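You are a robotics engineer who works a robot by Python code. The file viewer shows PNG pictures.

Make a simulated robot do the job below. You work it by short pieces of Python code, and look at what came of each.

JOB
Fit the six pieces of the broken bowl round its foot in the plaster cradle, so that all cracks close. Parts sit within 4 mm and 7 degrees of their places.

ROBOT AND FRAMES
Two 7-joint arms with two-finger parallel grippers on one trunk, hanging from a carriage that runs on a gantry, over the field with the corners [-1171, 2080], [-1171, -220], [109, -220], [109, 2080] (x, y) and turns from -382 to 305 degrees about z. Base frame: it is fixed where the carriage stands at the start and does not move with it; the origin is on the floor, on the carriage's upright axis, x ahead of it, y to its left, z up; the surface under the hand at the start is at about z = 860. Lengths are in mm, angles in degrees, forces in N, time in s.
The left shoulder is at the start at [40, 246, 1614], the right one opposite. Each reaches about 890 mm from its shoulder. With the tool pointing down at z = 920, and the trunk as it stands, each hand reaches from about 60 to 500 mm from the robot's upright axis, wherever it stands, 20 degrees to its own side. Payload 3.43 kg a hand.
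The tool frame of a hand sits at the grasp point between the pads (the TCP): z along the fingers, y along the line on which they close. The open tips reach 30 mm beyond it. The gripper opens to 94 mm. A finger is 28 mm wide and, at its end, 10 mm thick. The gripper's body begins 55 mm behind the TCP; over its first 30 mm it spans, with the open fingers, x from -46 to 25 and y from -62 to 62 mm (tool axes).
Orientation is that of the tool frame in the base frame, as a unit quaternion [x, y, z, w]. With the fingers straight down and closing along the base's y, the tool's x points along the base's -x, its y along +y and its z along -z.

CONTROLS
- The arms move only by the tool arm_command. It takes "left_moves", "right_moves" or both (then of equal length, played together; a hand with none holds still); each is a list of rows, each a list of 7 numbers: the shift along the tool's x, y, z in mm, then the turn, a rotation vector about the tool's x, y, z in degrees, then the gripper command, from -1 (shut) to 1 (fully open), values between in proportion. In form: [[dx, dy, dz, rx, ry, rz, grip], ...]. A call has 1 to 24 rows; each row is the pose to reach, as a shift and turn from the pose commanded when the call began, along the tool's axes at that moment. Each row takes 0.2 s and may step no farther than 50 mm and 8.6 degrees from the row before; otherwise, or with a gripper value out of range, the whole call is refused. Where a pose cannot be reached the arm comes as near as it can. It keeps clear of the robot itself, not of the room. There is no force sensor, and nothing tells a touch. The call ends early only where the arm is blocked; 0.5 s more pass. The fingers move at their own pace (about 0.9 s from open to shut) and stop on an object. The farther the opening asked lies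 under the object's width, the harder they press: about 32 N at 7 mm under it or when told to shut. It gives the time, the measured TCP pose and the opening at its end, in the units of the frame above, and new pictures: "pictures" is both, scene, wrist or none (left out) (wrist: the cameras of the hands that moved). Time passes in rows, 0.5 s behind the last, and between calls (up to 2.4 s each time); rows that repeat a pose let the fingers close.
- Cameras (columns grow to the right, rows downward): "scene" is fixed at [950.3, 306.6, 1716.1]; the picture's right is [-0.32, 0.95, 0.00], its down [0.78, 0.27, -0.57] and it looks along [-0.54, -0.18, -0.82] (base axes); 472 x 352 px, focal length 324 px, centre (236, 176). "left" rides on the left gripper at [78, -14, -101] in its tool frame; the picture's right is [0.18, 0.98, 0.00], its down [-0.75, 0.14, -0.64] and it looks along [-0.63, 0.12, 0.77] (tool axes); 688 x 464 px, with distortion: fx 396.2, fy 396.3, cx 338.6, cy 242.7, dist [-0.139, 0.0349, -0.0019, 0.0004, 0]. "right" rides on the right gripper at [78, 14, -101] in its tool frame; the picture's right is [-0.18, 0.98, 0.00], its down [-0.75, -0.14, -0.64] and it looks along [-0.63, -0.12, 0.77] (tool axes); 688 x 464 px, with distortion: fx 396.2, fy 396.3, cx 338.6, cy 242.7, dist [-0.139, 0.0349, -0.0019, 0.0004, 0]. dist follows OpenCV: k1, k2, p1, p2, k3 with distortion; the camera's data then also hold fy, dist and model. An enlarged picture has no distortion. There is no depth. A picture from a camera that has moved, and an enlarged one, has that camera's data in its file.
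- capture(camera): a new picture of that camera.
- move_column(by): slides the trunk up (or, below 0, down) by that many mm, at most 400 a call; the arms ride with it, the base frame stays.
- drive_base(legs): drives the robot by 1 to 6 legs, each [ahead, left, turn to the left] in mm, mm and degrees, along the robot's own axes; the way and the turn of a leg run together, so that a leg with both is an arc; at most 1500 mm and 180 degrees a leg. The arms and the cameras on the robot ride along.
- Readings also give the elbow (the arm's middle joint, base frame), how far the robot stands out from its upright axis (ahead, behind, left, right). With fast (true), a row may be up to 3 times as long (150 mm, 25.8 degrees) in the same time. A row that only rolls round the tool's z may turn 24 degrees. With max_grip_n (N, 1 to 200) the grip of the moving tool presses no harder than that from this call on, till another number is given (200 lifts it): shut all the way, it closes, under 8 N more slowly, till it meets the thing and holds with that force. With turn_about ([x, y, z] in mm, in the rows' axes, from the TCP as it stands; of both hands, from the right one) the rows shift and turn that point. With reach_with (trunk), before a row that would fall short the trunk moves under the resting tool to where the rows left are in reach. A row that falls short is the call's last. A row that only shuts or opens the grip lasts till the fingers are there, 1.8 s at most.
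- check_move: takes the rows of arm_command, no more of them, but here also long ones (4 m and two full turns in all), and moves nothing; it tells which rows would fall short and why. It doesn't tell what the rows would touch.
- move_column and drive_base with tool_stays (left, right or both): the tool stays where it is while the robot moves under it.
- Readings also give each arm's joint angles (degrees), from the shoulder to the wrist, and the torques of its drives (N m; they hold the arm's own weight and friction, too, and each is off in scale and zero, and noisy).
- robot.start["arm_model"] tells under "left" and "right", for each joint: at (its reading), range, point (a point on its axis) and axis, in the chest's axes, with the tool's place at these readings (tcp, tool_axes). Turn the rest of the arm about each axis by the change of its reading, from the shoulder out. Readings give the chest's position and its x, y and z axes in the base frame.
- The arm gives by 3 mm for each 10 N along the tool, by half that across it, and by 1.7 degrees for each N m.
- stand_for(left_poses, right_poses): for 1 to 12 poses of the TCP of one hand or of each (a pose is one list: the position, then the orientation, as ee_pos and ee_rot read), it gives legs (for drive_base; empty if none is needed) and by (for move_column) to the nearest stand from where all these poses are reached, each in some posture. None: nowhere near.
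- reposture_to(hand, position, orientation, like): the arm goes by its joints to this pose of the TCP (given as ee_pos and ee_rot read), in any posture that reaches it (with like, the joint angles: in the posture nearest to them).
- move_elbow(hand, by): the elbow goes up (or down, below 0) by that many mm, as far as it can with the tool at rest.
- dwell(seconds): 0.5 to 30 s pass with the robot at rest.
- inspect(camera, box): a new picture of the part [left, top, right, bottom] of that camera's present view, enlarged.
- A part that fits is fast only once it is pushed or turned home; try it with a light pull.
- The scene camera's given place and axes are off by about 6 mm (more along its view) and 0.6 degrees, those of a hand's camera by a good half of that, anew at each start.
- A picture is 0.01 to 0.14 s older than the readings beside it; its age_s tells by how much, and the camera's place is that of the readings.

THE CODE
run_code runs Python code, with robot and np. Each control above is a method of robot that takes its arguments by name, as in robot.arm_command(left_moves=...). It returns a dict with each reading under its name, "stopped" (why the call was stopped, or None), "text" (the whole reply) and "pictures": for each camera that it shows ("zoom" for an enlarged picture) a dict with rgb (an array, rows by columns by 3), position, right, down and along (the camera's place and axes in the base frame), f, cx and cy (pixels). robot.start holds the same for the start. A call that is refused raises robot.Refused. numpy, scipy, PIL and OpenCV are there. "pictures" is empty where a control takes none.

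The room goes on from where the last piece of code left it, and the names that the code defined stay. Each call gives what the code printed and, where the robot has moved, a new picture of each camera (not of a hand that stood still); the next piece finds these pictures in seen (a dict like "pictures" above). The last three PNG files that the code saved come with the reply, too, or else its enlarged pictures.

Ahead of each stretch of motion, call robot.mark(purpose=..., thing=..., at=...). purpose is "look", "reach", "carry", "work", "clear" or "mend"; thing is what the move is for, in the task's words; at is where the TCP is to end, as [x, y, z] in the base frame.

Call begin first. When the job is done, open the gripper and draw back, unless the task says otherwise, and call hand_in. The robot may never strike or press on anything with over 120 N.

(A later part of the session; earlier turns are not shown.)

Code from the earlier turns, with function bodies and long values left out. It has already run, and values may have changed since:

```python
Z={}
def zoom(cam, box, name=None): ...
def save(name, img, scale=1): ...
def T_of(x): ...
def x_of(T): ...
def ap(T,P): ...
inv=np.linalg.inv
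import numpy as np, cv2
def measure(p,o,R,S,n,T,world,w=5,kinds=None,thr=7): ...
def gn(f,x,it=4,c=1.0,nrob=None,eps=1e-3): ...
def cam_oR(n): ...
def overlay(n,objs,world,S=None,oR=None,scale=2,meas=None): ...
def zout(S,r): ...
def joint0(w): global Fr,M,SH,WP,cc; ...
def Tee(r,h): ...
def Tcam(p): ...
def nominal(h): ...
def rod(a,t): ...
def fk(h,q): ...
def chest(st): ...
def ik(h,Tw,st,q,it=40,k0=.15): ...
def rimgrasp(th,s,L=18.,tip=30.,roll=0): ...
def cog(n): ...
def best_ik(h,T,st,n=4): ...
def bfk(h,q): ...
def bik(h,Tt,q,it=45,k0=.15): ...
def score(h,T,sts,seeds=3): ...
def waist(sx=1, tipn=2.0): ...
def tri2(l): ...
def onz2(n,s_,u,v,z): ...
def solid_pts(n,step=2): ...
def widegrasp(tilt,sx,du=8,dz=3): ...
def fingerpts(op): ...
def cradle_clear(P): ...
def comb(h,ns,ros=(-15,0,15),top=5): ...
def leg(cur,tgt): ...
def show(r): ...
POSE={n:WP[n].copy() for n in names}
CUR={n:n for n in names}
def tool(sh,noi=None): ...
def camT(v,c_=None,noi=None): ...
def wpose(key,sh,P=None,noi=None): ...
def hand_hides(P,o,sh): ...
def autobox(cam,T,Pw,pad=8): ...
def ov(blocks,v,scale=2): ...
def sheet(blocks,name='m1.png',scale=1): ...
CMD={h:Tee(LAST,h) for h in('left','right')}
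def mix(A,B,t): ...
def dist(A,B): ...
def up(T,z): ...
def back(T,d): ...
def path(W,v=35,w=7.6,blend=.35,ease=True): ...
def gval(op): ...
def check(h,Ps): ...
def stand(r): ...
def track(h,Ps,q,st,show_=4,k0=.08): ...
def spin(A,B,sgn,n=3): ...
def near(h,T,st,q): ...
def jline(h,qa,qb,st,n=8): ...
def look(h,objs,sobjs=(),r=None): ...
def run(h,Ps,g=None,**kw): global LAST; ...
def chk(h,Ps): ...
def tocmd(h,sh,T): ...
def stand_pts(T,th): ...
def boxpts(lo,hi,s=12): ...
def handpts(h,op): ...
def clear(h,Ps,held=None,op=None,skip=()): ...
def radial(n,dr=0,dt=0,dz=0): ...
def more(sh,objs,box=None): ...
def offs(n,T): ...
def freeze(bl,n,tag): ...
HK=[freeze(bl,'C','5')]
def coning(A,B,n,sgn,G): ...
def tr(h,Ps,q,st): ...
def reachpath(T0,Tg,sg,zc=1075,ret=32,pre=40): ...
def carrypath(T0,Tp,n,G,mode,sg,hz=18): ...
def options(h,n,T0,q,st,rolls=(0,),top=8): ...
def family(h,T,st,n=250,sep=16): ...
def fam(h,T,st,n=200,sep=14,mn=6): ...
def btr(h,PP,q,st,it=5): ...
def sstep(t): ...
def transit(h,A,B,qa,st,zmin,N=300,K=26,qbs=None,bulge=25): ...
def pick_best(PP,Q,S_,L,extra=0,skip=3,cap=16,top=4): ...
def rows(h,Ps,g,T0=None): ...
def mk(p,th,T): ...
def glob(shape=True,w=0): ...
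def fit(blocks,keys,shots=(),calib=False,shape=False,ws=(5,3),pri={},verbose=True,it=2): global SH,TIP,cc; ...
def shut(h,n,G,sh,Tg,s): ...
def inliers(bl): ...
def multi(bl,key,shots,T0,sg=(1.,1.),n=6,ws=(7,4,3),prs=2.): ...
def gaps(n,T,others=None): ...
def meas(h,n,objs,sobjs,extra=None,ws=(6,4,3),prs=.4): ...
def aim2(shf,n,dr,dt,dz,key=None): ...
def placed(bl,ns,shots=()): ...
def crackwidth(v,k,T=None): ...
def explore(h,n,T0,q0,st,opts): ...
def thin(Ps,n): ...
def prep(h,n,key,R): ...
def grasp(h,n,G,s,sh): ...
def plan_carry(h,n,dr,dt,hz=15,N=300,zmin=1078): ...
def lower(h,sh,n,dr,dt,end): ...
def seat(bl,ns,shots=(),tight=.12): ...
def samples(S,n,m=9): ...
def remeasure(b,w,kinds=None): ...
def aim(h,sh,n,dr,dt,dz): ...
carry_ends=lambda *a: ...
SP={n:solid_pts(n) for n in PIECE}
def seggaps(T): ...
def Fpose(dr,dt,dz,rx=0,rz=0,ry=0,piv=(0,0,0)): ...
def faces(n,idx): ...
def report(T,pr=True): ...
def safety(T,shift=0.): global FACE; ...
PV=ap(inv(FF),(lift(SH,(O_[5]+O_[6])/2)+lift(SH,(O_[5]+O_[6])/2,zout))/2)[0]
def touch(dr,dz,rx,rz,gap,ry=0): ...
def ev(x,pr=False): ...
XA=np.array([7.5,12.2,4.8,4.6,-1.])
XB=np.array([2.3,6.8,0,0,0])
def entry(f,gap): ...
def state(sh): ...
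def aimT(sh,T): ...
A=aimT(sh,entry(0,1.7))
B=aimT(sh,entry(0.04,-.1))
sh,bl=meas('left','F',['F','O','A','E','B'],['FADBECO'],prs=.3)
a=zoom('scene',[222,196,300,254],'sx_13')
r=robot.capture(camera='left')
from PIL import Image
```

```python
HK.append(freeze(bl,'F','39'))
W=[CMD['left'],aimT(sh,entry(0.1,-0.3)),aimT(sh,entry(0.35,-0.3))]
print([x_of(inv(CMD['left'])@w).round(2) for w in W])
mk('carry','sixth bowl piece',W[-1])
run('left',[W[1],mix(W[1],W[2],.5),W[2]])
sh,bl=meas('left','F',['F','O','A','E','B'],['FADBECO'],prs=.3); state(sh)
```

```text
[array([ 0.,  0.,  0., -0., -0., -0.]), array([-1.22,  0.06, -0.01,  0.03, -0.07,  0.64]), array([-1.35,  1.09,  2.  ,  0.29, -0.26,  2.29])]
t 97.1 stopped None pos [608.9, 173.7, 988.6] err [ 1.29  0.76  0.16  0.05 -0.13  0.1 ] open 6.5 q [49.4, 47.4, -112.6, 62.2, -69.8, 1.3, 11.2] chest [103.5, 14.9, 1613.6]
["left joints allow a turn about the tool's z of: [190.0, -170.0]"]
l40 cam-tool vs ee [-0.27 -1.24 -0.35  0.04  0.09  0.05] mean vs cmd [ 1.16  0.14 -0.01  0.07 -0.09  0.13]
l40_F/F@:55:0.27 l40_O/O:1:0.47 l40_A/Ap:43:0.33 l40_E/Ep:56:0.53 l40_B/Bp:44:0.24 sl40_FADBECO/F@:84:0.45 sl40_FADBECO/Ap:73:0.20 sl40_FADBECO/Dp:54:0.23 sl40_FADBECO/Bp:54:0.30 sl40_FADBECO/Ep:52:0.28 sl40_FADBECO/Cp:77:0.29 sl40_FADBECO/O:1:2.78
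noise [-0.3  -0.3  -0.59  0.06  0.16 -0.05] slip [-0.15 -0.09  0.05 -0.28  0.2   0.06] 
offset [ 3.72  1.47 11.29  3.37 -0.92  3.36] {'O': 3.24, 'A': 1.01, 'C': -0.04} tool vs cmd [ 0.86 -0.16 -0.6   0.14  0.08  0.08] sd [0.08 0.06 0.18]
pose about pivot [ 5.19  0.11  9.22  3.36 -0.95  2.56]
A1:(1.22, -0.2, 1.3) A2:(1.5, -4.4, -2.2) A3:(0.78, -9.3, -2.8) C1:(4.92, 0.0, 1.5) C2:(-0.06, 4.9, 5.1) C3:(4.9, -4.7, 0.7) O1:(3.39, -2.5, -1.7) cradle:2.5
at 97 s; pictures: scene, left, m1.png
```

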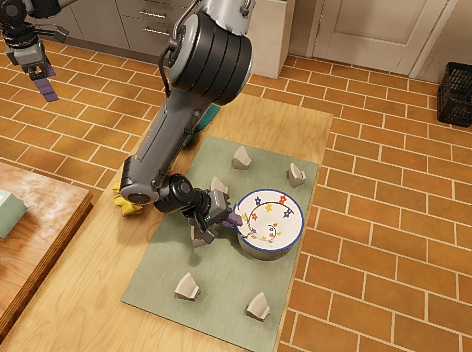

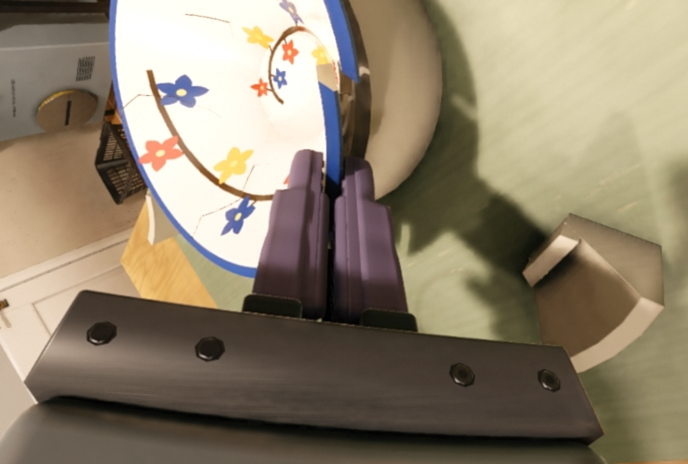

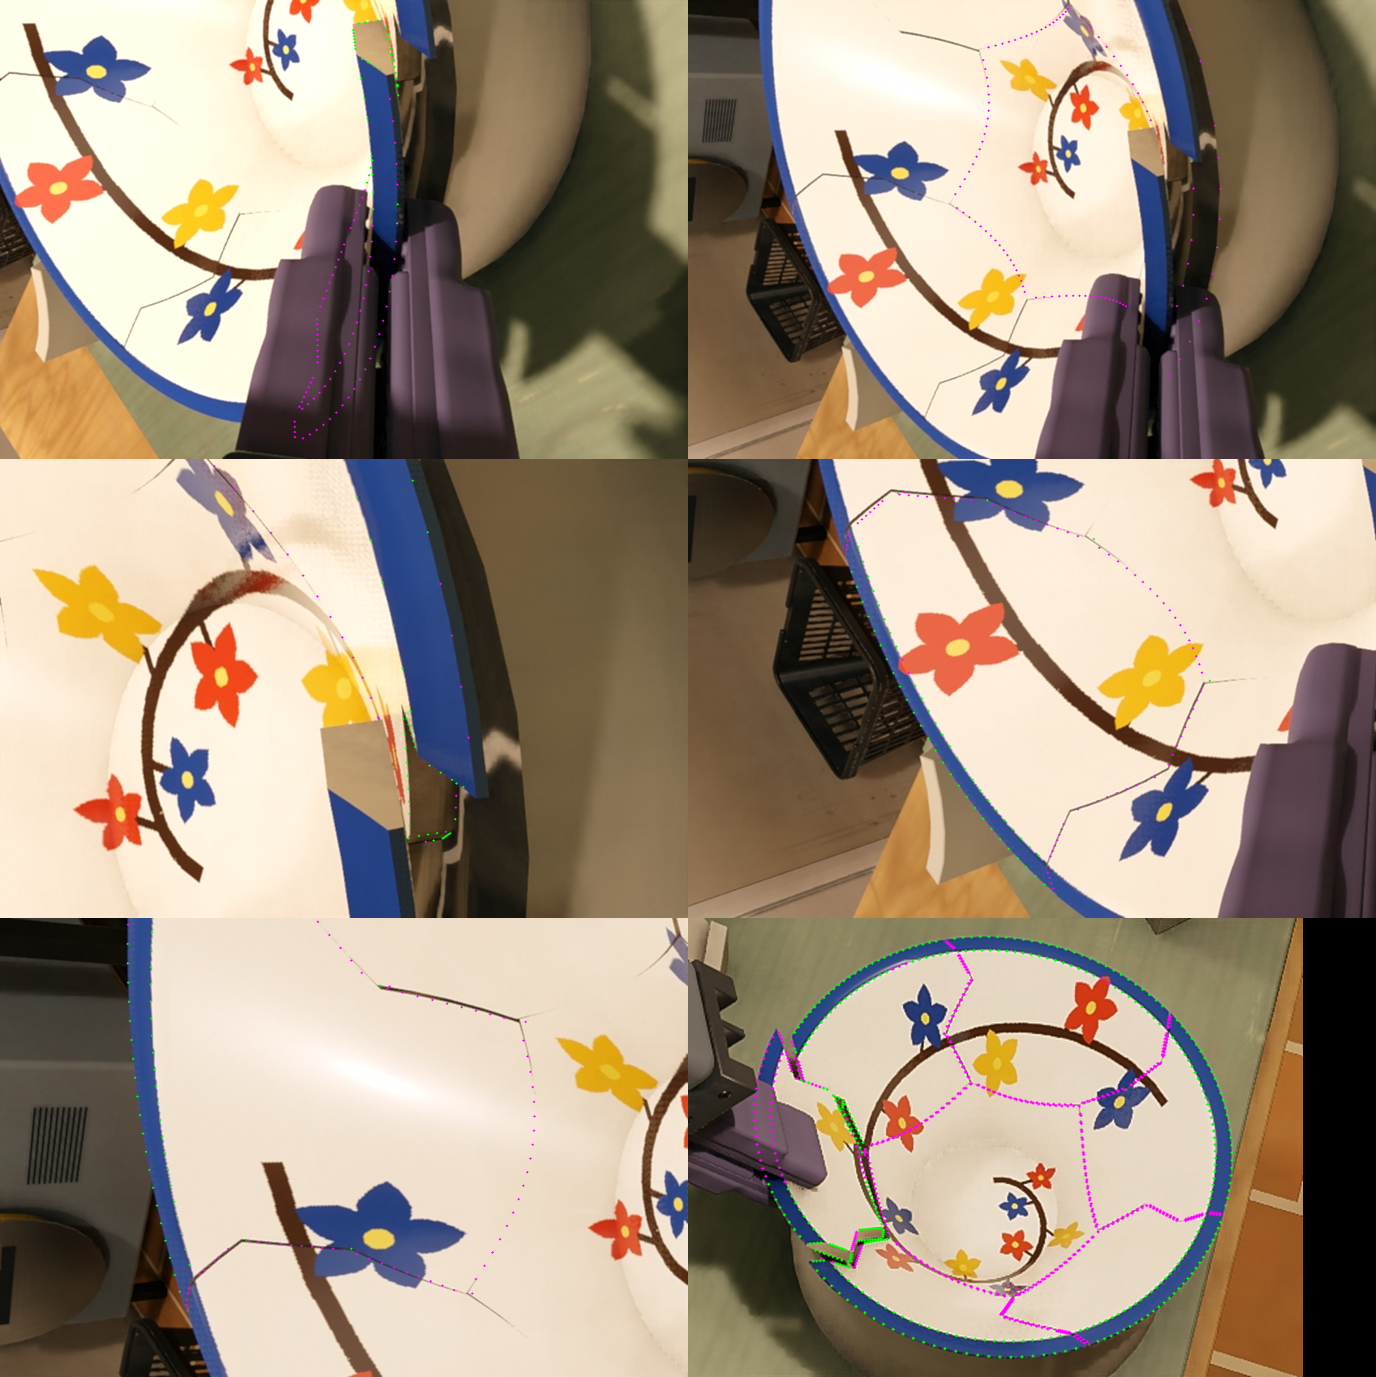

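```python
zoom('scene',[222,196,300,254],'sx_14')
a=Z['sx_13']['rgb'].astype(float); b=Z['sx_14']['rgb'].astype(float)
d=np.clip(128+2*(b-a),0,255).astype(np.uint8)
save('d.png',np.hstack([b.astype(np.uint8),d]),1)
for f in (.6,.8,1):
    print(f,x_of(inv(CMD['left'])@aimT(sh,entry(f,-0.25))).round(2))
```

```text
0.6 [ 0.06  0.86  1.17  0.58 -0.64  1.47]
0.8 [-0.07  1.69  2.79  0.79 -0.79  2.79]
1 [-0.22  2.52  4.41  1.   -0.94  4.11]
at 97 s; pictures: d.png
```

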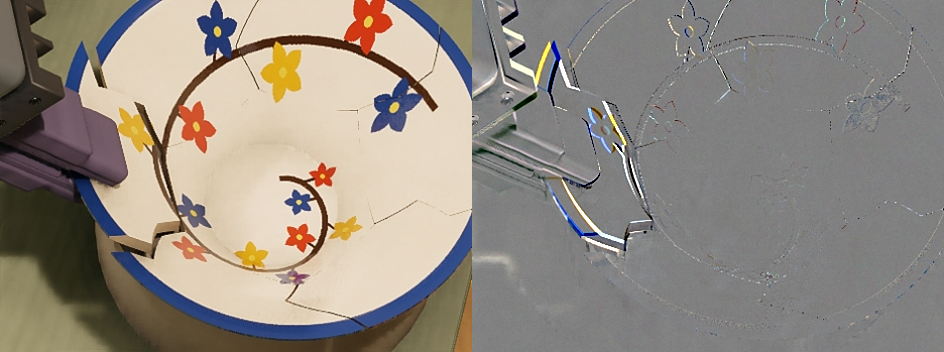

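```python
HK.append(freeze(bl,'F','40'))
Ps=[aimT(sh,entry(f,-0.35)) for f in (.55,.7,.85,.95)]
mk('carry','sixth bowl piece',Ps[-1])
run('left',Ps)
sh,bl=meas('left','F',['F','O','A','E','B'],['FADBECO'],prs=.3); state(sh)
zoom('scene',[222,196,300,254],'sx_15')
a=Z['sx_14']['rgb'].astype(float); b=Z['sx_15']['rgb'].astype(float)
d=np.clip(128+2*(b-a),0,255).astype(np.uint8)
save('d.png',np.hstack([b.astype(np.uint8),d]),1.4)
```

```text
t 98.2 stopped None pos [608.1, 174.0, 985.1] err [ 0.83  0.02 -0.73  0.13  0.02  0.14] open 6.5 q [49.1, 45.7, -113.4, 59.2, -70.0, 3.7, 6.4] chest [103.7, 15.0, 1613.6]
["left joints allow a turn about the tool's z of: [190.0, -170.0]"]
l41 cam-tool vs ee [ 0.79 -0.11  0.61  0.02 -0.04  0.07] mean vs cmd [ 1.22 -0.03 -0.43  0.14 -0.    0.18]
l41_F/F@:43:0.20 l41_O/O:1:1.69 l41_A/Ap:22:0.54 l41_E/Ep:55:0.39 l41_B/Bp:49:0.25 sl41_FADBECO/F@:76:0.63 sl41_FADBECO/Ap:63:0.22 sl41_FADBECO/Dp:54:0.23 sl41_FADBECO/Bp:54:0.30 sl41_FADBECO/Ep:52:0.67 sl41_FADBECO/Cp:69:0.92 sl41_FADBECO/O:0:0.00
noise [-0.47 -0.21 -0.7   0.12  0.07 -0.15] slip [ 0.09  0.09 -0.31  0.1  -0.02 -0.03] 
offset [2.88 0.56 7.91 0.27 0.17 1.1 ] {'O': 2.43, 'A': 0.92, 'C': -0.39} tool vs cmd [ 0.75 -0.24 -1.13  0.26  0.07  0.03] sd [0.09 0.07 0.17]
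pose about pivot [ 3.09 -0.42  7.76  0.27  0.17  0.3 ]
A1:(2.09, 3.4, 3.5) A2:(2.52, 1.4, 1.6) A3:(0.92, -2.6, 4.0) C1:(2.44, 2.4, 2.7) C2:(-0.39, 4.0, 4.2) C3:(2.81, -4.6, 1.9) O1:(2.42, 0.8, 1.0) cradle:2.7
at 98 s; pictures: scene, left, m1.png, d.png
```

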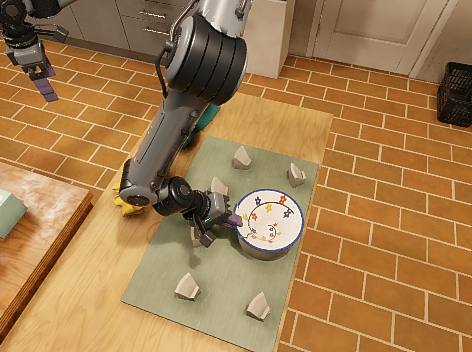

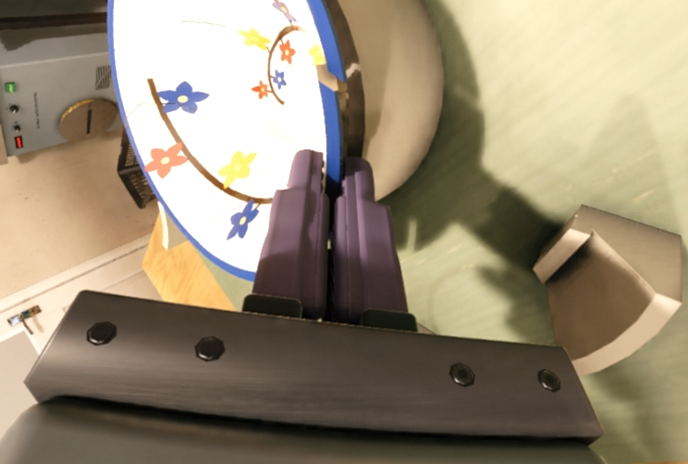

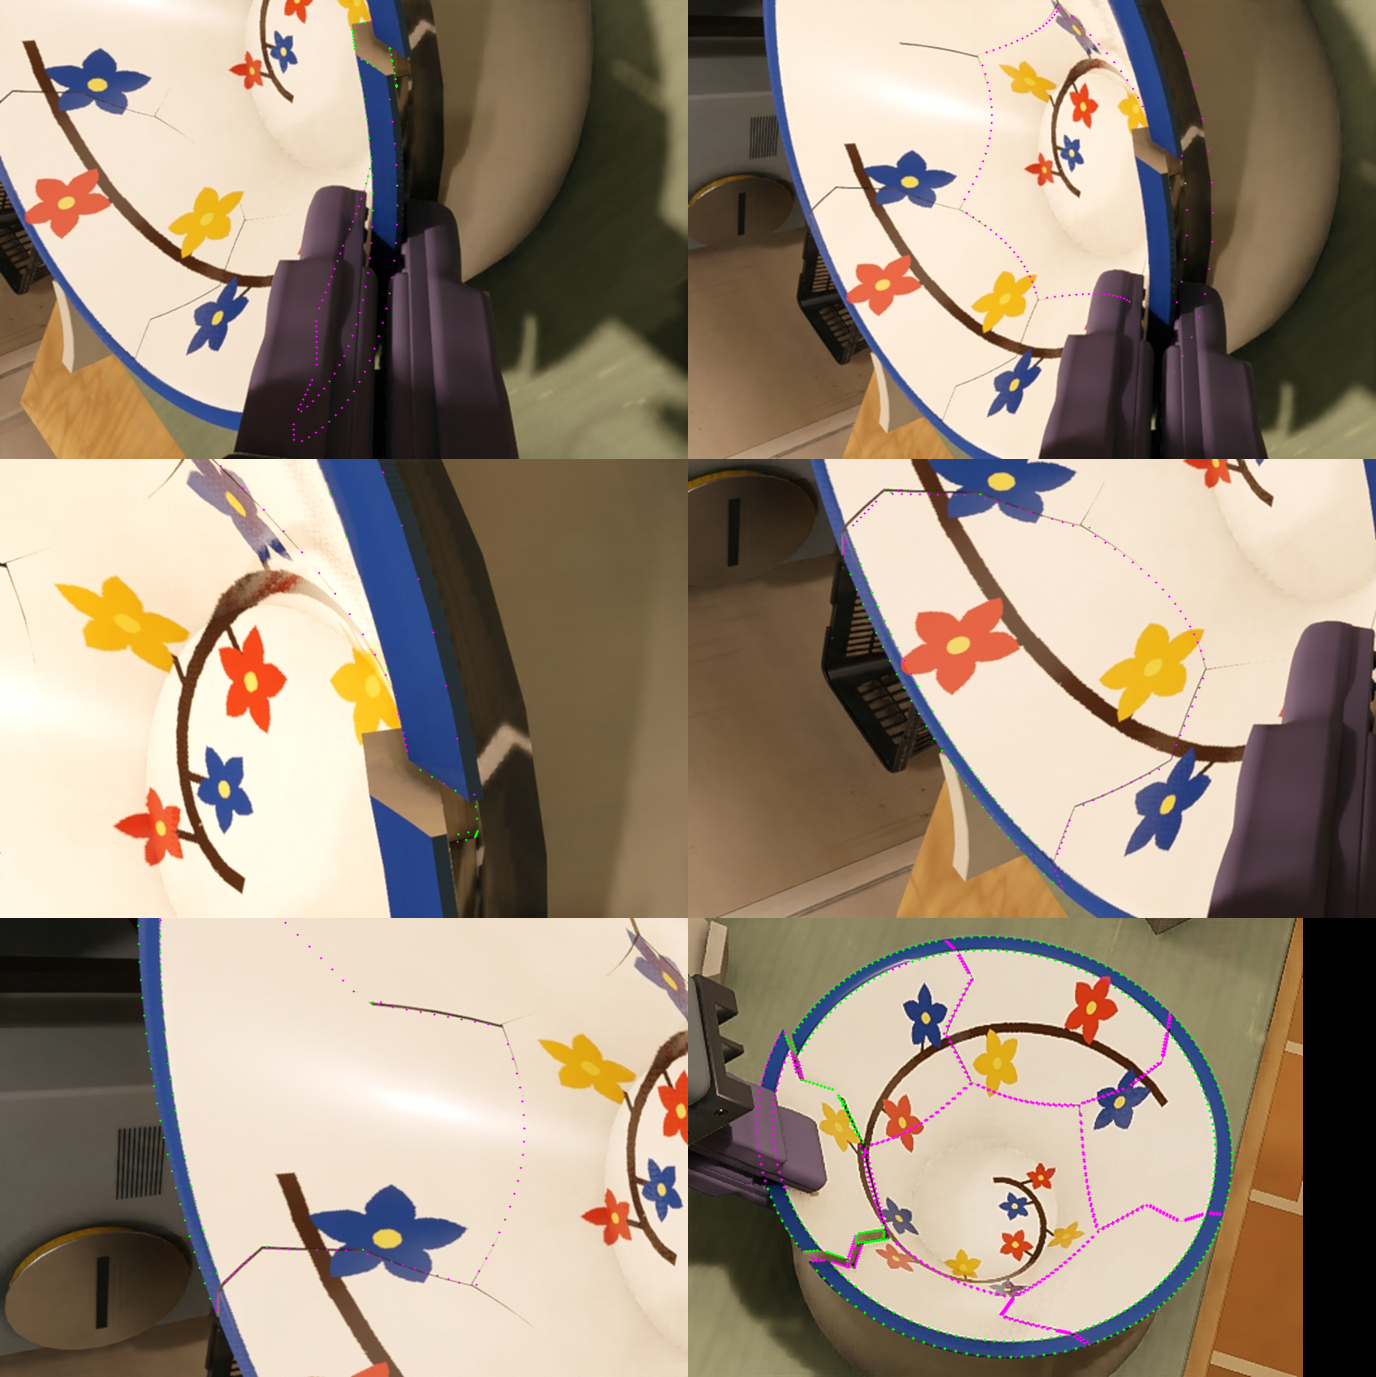

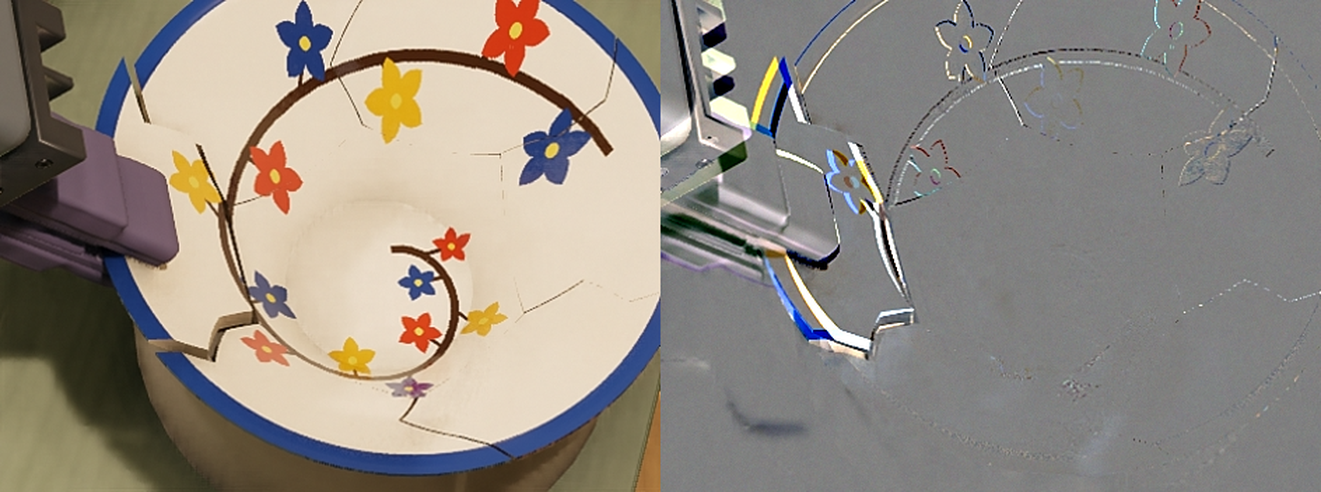

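```python
seat(bl,'CEA')
T0=state(sh)
for p in [(2.2,-0.25,5.2),(1.3,-0.15,2.8),(0.8,-0.1,1.4),(0.4,-0.1,0.5),(0.0,-0.1,0.0)]:
    T=Fpose(*p); print(p,end=' '); report(T); print('    ',gaps('F',T),x_of(inv(CMD['left'])@aimT(sh,T)).round(2))
```

```text
C turn 0.63 offset [ 0.47  0.7   0.53 -0.    0.06  0.36] {'O': 0.17, 'E': 0.27}
E turn 0.7 offset [ 0.29  0.79  0.2  -0.12  0.3   0.71] {'O': -0.13, 'B': 0.17, 'C': 0.27}
A turn 0.61 offset [ 0.89  0.69  0.89 -0.19  0.21  0.61] {'O': 0.42, 'D': 0.69}
pose about pivot [ 3.09 -0.42  7.76  0.27  0.17  0.3 ]
A1:(2.09, 3.4, 3.4) A2:(2.5, 1.4, 1.6) A3:(1.09, -2.4, 4.1) C1:(2.61, 2.2, 2.5) C2:(0.26, 4.5, 4.7) C3:(3.05, -5.0, 1.6) O1:(2.42, 0.8, 1.0) cradle:2.7
(2.2, -0.25, 5.2) A1:(1.71, 5.8, 5.8) A2:(1.98, 4.3, 4.4) A3:(0.93, 0.5, 6.4) C1:(2.0, 4.5, 4.5) C2:(0.47, 6.2, 6.4) C3:(2.18, -2.6, 3.9) O1:(1.94, 3.6, 3.7) cradle:1.6
     {'O': 1.91, 'A': 0.94, 'C': 0.47} [ 0.15  1.08  2.52 -0.17 -0.02  0.41]
(1.3, -0.15, 2.8) A1:(1.12, 7.4, 7.4) A2:(1.1, 6.5, 6.6) A3:(0.87, 2.0, 7.9) C1:(1.23, 6.4, 6.5) C2:(0.62, 7.7, 7.8) C3:(1.31, -0.2, 6.1) O1:(1.05, 5.9, 6.2) cradle:0.8
     {'O': 1.03, 'A': 0.89, 'C': 0.62} [ 0.25  1.93  4.94 -0.17 -0.02  0.41]
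(0.8, -0.1, 1.4) A1:(0.8, 8.3, 8.3) A2:(0.61, 7.7, 7.9) A3:(0.85, 2.6, 8.8) C1:(0.8, 7.6, 7.6) C2:(0.69, 8.7, 8.7) C3:(0.83, 1.2, 7.4) O1:(0.56, 7.2, 7.6) cradle:0.3
     {'O': 0.54, 'A': 0.62, 'C': 0.7} [ 0.31  2.44  6.34 -0.17 -0.02  0.41]
(0.4, -0.1, 0.5) A1:(0.58, 8.8, 8.8) A2:(0.23, 8.5, 8.7) A3:(0.87, 2.6, 9.3) C1:(0.44, 8.3, 8.3) C2:(0.71, 9.2, 9.2) C3:(0.43, 2.1, 8.3) O1:(0.16, 8.1, 8.5) cradle:0.0
     {'O': 0.14, 'A': 0.24, 'C': 0.44} [ 0.31  2.71  7.28 -0.17 -0.02  0.41]
(0.0, -0.1, 0.0) A1:(0.36, 8.9, 8.9) A2:(-0.14, 8.9, 9.1) A3:(0.89, 3.1, 9.4) C1:(0.09, 8.6, 8.7) C2:(0.74, 9.3, 9.3) C3:(0.04, 2.6, 8.7) O1:(-0.24, 8.6, 9.0) cradle:-0.0
     {'O': -0.26, 'A': -0.13, 'C': 0.04} [ 0.32  2.73  7.92 -0.17 -0.02  0.41]
at 98 s; pictures: none, as the robot has not moved
```

```python
HK.append(freeze(bl,'F','41'))
Ps=[aimT(sh,Fpose(*p)) for p in [(2.2,-0.25,5.2),(1.3,-0.15,2.8),(0.75,-0.1,1.3),(0.5,-0.1,0.6)]]
mk('work','sixth bowl piece',Ps[-1])
run('left',Ps)
sh,bl=meas('left','F',['F','O','A','E','B'],['FADBECO'],prs=.3); state(sh)
zoom('scene',[222,196,300,254],'sx_16')
a=Z['sx_15']['rgb'].astype(float); b=Z['sx_16']['rgb'].astype(float)
d=np.clip(128+2*(b-a),0,255).astype(np.uint8)
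save('d.png',np.hstack([b.astype(np.uint8),d]),1.4)
```

```text
t 99.2 stopped None pos [607.1, 175.1, 978.6] err [ 0.13  0.33 -1.95 -0.06 -0.09 -0.04] open 6.5 q [48.3, 45.2, -113.5, 58.1, -69.0, 3.9, 5.8] chest [103.6, 15.0, 1613.7]
["left joints allow a turn about the tool's z of: [190.0, -180.0]"]
l42 cam-tool vs ee [-1.14 -0.69  0.65  0.   -0.06 -0.12] mean vs cmd [-0.44 -0.01 -1.63 -0.05 -0.12 -0.1 ]
l42_F/F@:18:0.07 l42_O/O:4:0.46 l42_A/Ap:12:0.35 l42_E/Ep:57:0.33 l42_B/Bp:50:0.21 sl42_FADBECO/F@:16:0.10 sl42_FADBECO/Ap:54:0.19 sl42_FADBECO/Dp:54:0.19 sl42_FADBECO/Bp:54:0.32 sl42_FADBECO/Ep:52:0.35 sl42_FADBECO/Cp:52:0.83 sl42_FADBECO/O:0:0.00
noise [ 1.14 -0.86  0.05  0.1   0.06 -0.07] slip [ 0.1   0.02 -0.25 -0.04  0.02  0.05] 
offset [ 0.67  0.77  1.38  0.03 -0.26  0.98] {'O': 0.46, 'A': 0.33, 'C': 0.64} tool vs cmd [ 0.7  -0.87 -1.58  0.05 -0.06 -0.18] sd [0.22 0.08 0.2 ]
pose about pivot [ 0.76 -0.14  1.35  0.02 -0.26  0.18]
A1:(0.79, 8.1, 8.3) A2:(0.33, 7.6, 7.9) A3:(0.89, 2.5, 8.5) C1:(0.77, 7.7, 7.8) C2:(0.63, 8.7, 8.8) C3:(0.73, 1.2, 7.4) O1:(0.47, 7.4, 7.7) cradle:0.2
at 99 s; pictures: scene, left, m1.png, d.png
```

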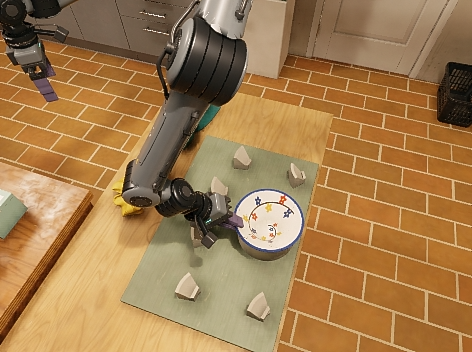

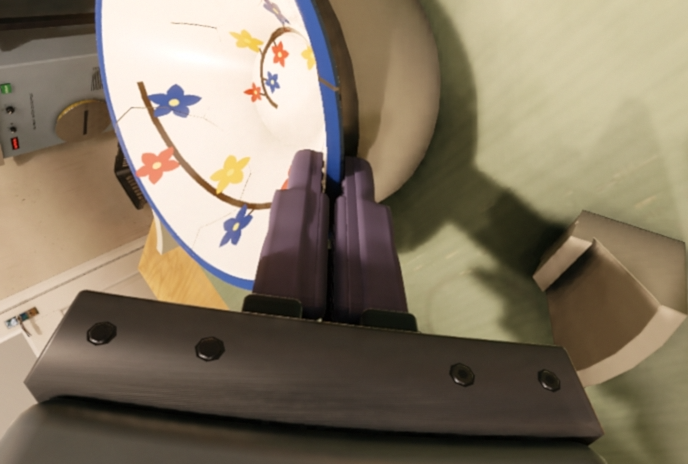

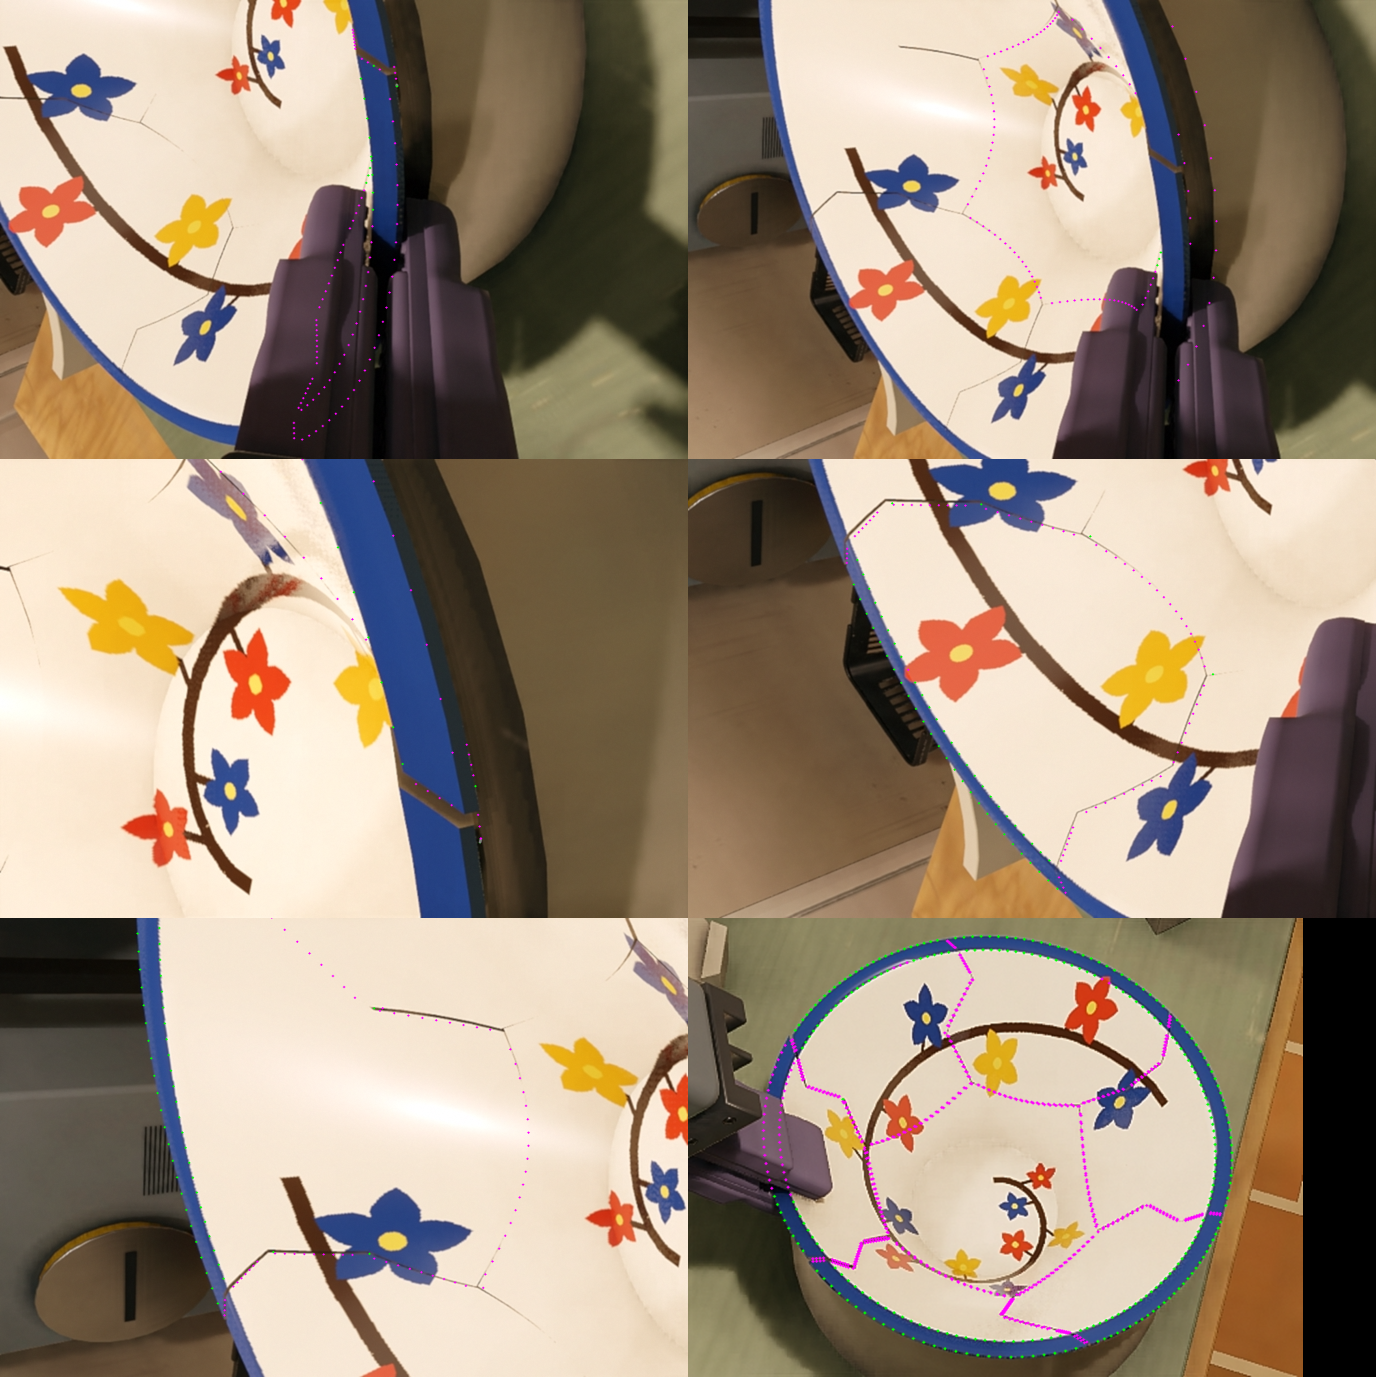

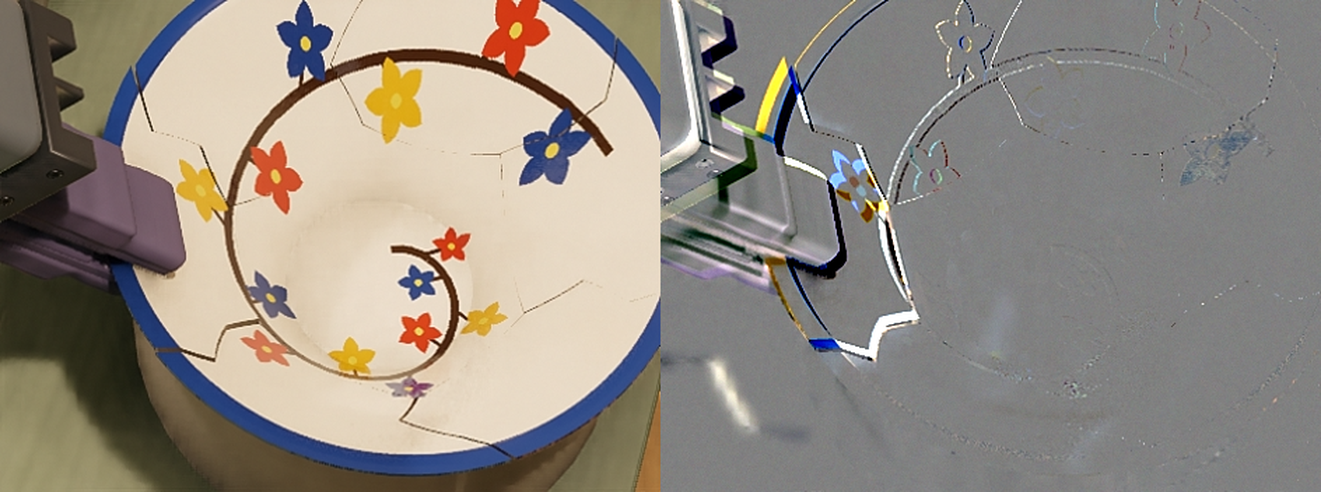

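```python
POSE['Fp']=wpose('F@',sh).copy()
mk('clear','sixth bowl piece',CMD['left'])
run('left',[CMD['left']],g=gval(24))
CUR['F']='Fp'
sh,bl=look('left',['F','O','A','E','B'],['FADBECO'])
seat(bl,'FAC',[sh]); sheet(bl)
zoom('scene',[222,196,300,254],'sx_17')
a=Z['sx_16']['rgb'].astype(float); b=Z['sx_17']['rgb'].astype(float)
d=np.clip(128+2*(b-a),0,255).astype(np.uint8)
save('d.png',np.hstack([b.astype(np.uint8),d]),1.4)
```

```text
t 100.0 stopped None pos [606.7, 173.9, 977.1] err [-0.78  1.96 -1.35  0.21 -0.19 -0.16] open 24.5 q [48.1, 45.0, -113.5, 57.7, -68.9, 4.1, 5.7] chest [103.6, 14.9, 1613.6]
["left joints allow a turn about the tool's z of: [190.0, -180.0]"]
l43 cam-tool vs ee [ 0.69 -0.87 -0.07 -0.2   0.04  0.12] mean vs cmd [-0.44  1.53 -1.38  0.11 -0.17 -0.09]
F turn 4.61 offset [ 0.43  5.2   0.55 -0.06  0.6   4.43] {'O': -0.45, 'A': 0.85, 'C': 5.48}
A turn 5.09 offset [ 0.08  5.71  0.37 -0.04  0.17  5.01] {'O': -2.21, 'D': -4.96, 'F': 0.86}
C turn -2.34 offset [ 0.27 -2.63  0.36 -0.   -0.06 -2.5 ] {'O': -0.71, 'E': -3.58, 'F': 5.47}
at 100 s; pictures: scene, left, m1.png, d.png
```

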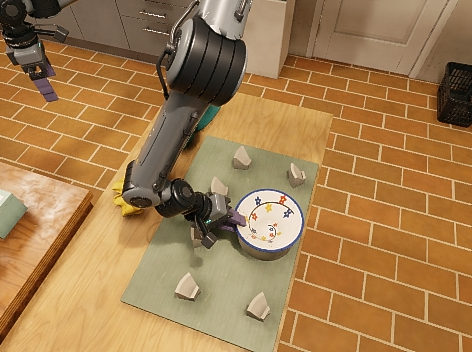

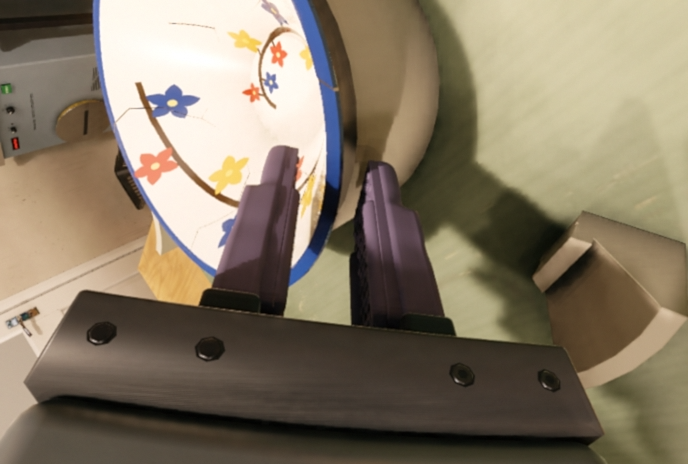

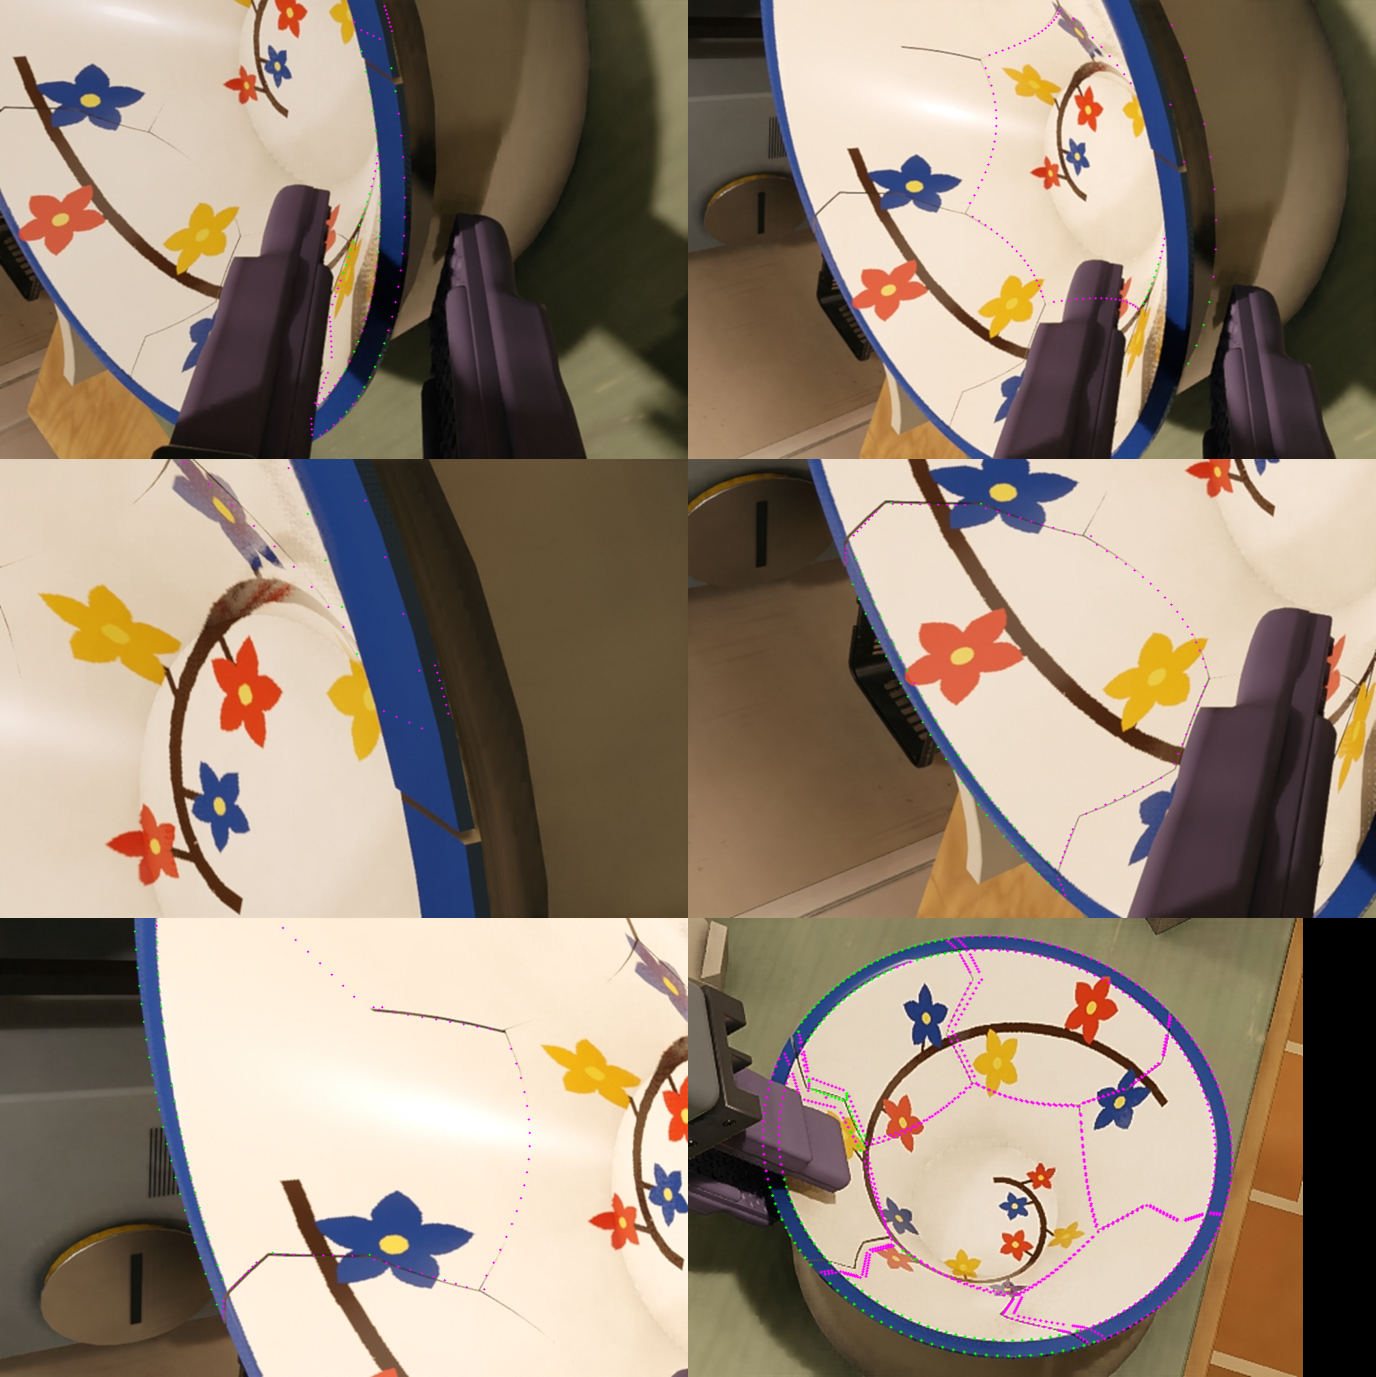

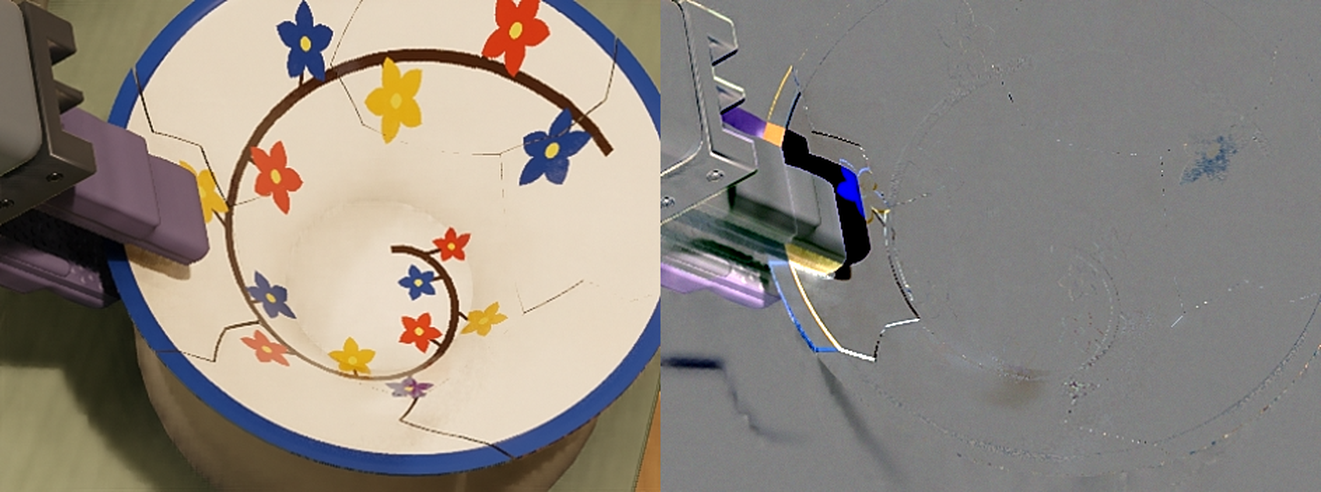

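```python
for n in 'FAC':
    t=x_of(inv(POSE['O'])@POSE[n+'p'])[5]
    POSE[n+'p']=POSE['O']@T_of([0,0,0,0,0,0.65-t])@inv(POSE['O'])@POSE[n+'p']
C0=CMD['left']; W=[C0,back(C0,45),up(back(C0,125),40)]
Ps=path(W,v=35)
print(len(Ps),[P[:3,3].round() for P in Ps])
print(chk('left',Ps))
```

```text
6 [array([611., 167., 990.]), array([ 620.,  150., 1016.]), array([ 627.,  137., 1045.]), array([ 634.,  124., 1074.]), array([ 641.,  111., 1104.]), array([ 643.,  106., 1114.])]
every row is in reach
at 100 s; pictures: scene
```

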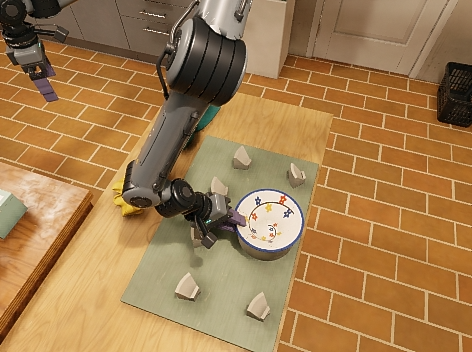

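```python
ops=[24,24,60,94,94,94]
clear('left',Ps,None,ops)
mk('clear','bowl',Ps[-1])
run('left',Ps,g=[min(1,gval(o)) for o in ops])
zoom('scene',[232,186,316,260],'fin')
save('fin.png',Z['fin']['rgb'],2.4)
```

```text
0: hand 8 F z75 | 1: hand 30 F z102 | 2: hand 63 F z119 | 3: hand 83 standD z138 | 4: hand 111 standD z167 | 5: hand 121 standD z177
t 101.8 stopped None pos [642.5, 105.2, 1114.2] err [-1.27  0.09 -0.55 -0.18  0.03  0.03] open 93.8 q [74.6, 51.0, -124.9, 78.3, -80.1, 10.2, 14.4] chest [103.6, 14.9, 1613.1]
["left joints allow a turn about the tool's z of: [190.0, -160.0]"]
at 102 s; pictures: scene, left, fin.png
```

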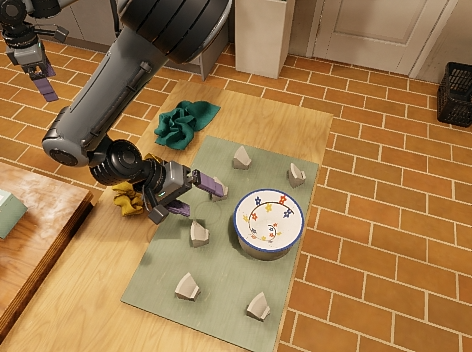

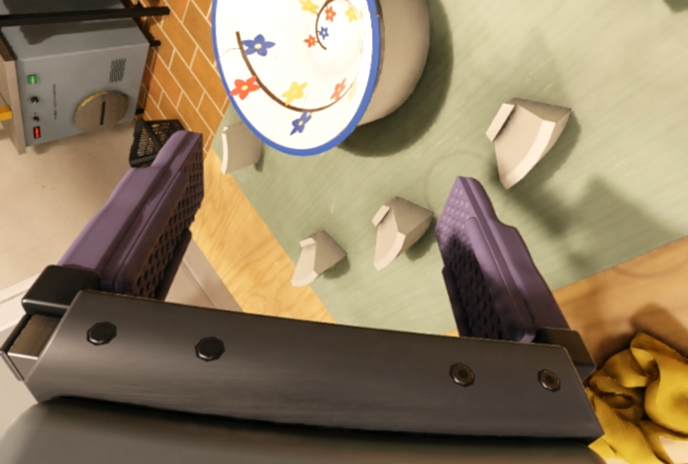

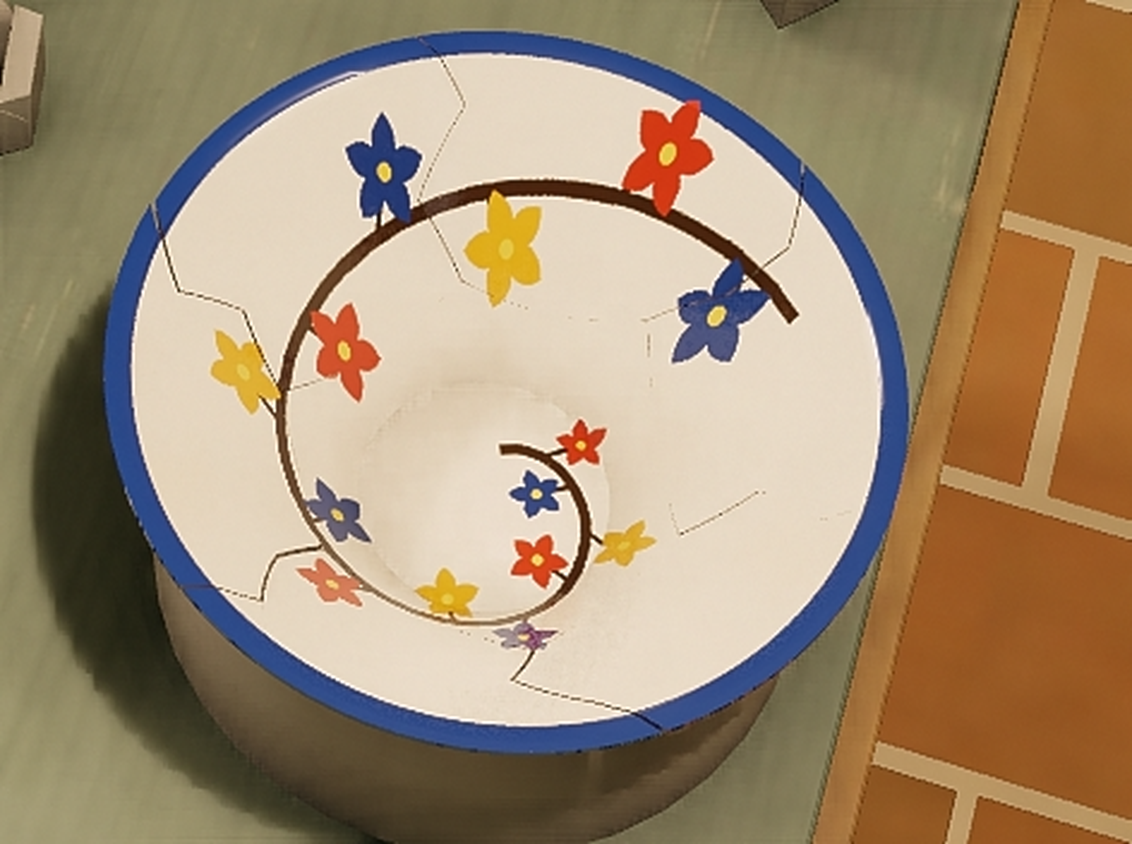

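```python
zoom('left',[200,0,440,162],'finl'); save('finl.png',Z['finl']['rgb'],1.8)
s0=robot.start['pictures']['scene']['rgb']; s1=robot.capture(camera='scene')['pictures']['scene']['rgb']
save('cmp.png',np.hstack([s0,s1]),1.6)
# rim roundness in the scene zoom: inner edge of the blue band
im=Z['fin']['rgb'].astype(int); m=((im[...,2]-im[...,0])>40).astype(np.uint8)
m=cv2.morphologyEx(m,cv2.MORPH_CLOSE,np.ones((3,3),np.uint8))
c=max(cv2.findContours(m,cv2.RETR_EXTERNAL,cv2.CHAIN_APPROX_NONE)[0],key=len)[:,0].astype(np.float32)
(e0,e1),(a,b),an=cv2.fitEllipse(c); t=np.radians(an); R=np.array([[np.cos(t),np.sin(t)],[-np.sin(t),np.cos(t)]]); q=(c-[e0,e1])@R.T
res=(np.hypot(q[:,0]/(a/2),q[:,1]/(b/2))-1)*np.hypot(*q.T); k=2*np.max(np.linalg.norm(ap(inv(POSE['O'])@POSE['Fp'],SP['F'])[:,:2],axis=1))/max(a,b)
print('rim: mm/px',round(k,3),'rms',round(res.std()*k,2),'max',round(np.abs(res).max()*k,2))
```

```text
rim: mm/px 0.536 rms 0.21 max 1.21
at 102 s; pictures: finl.png, cmp.png
```

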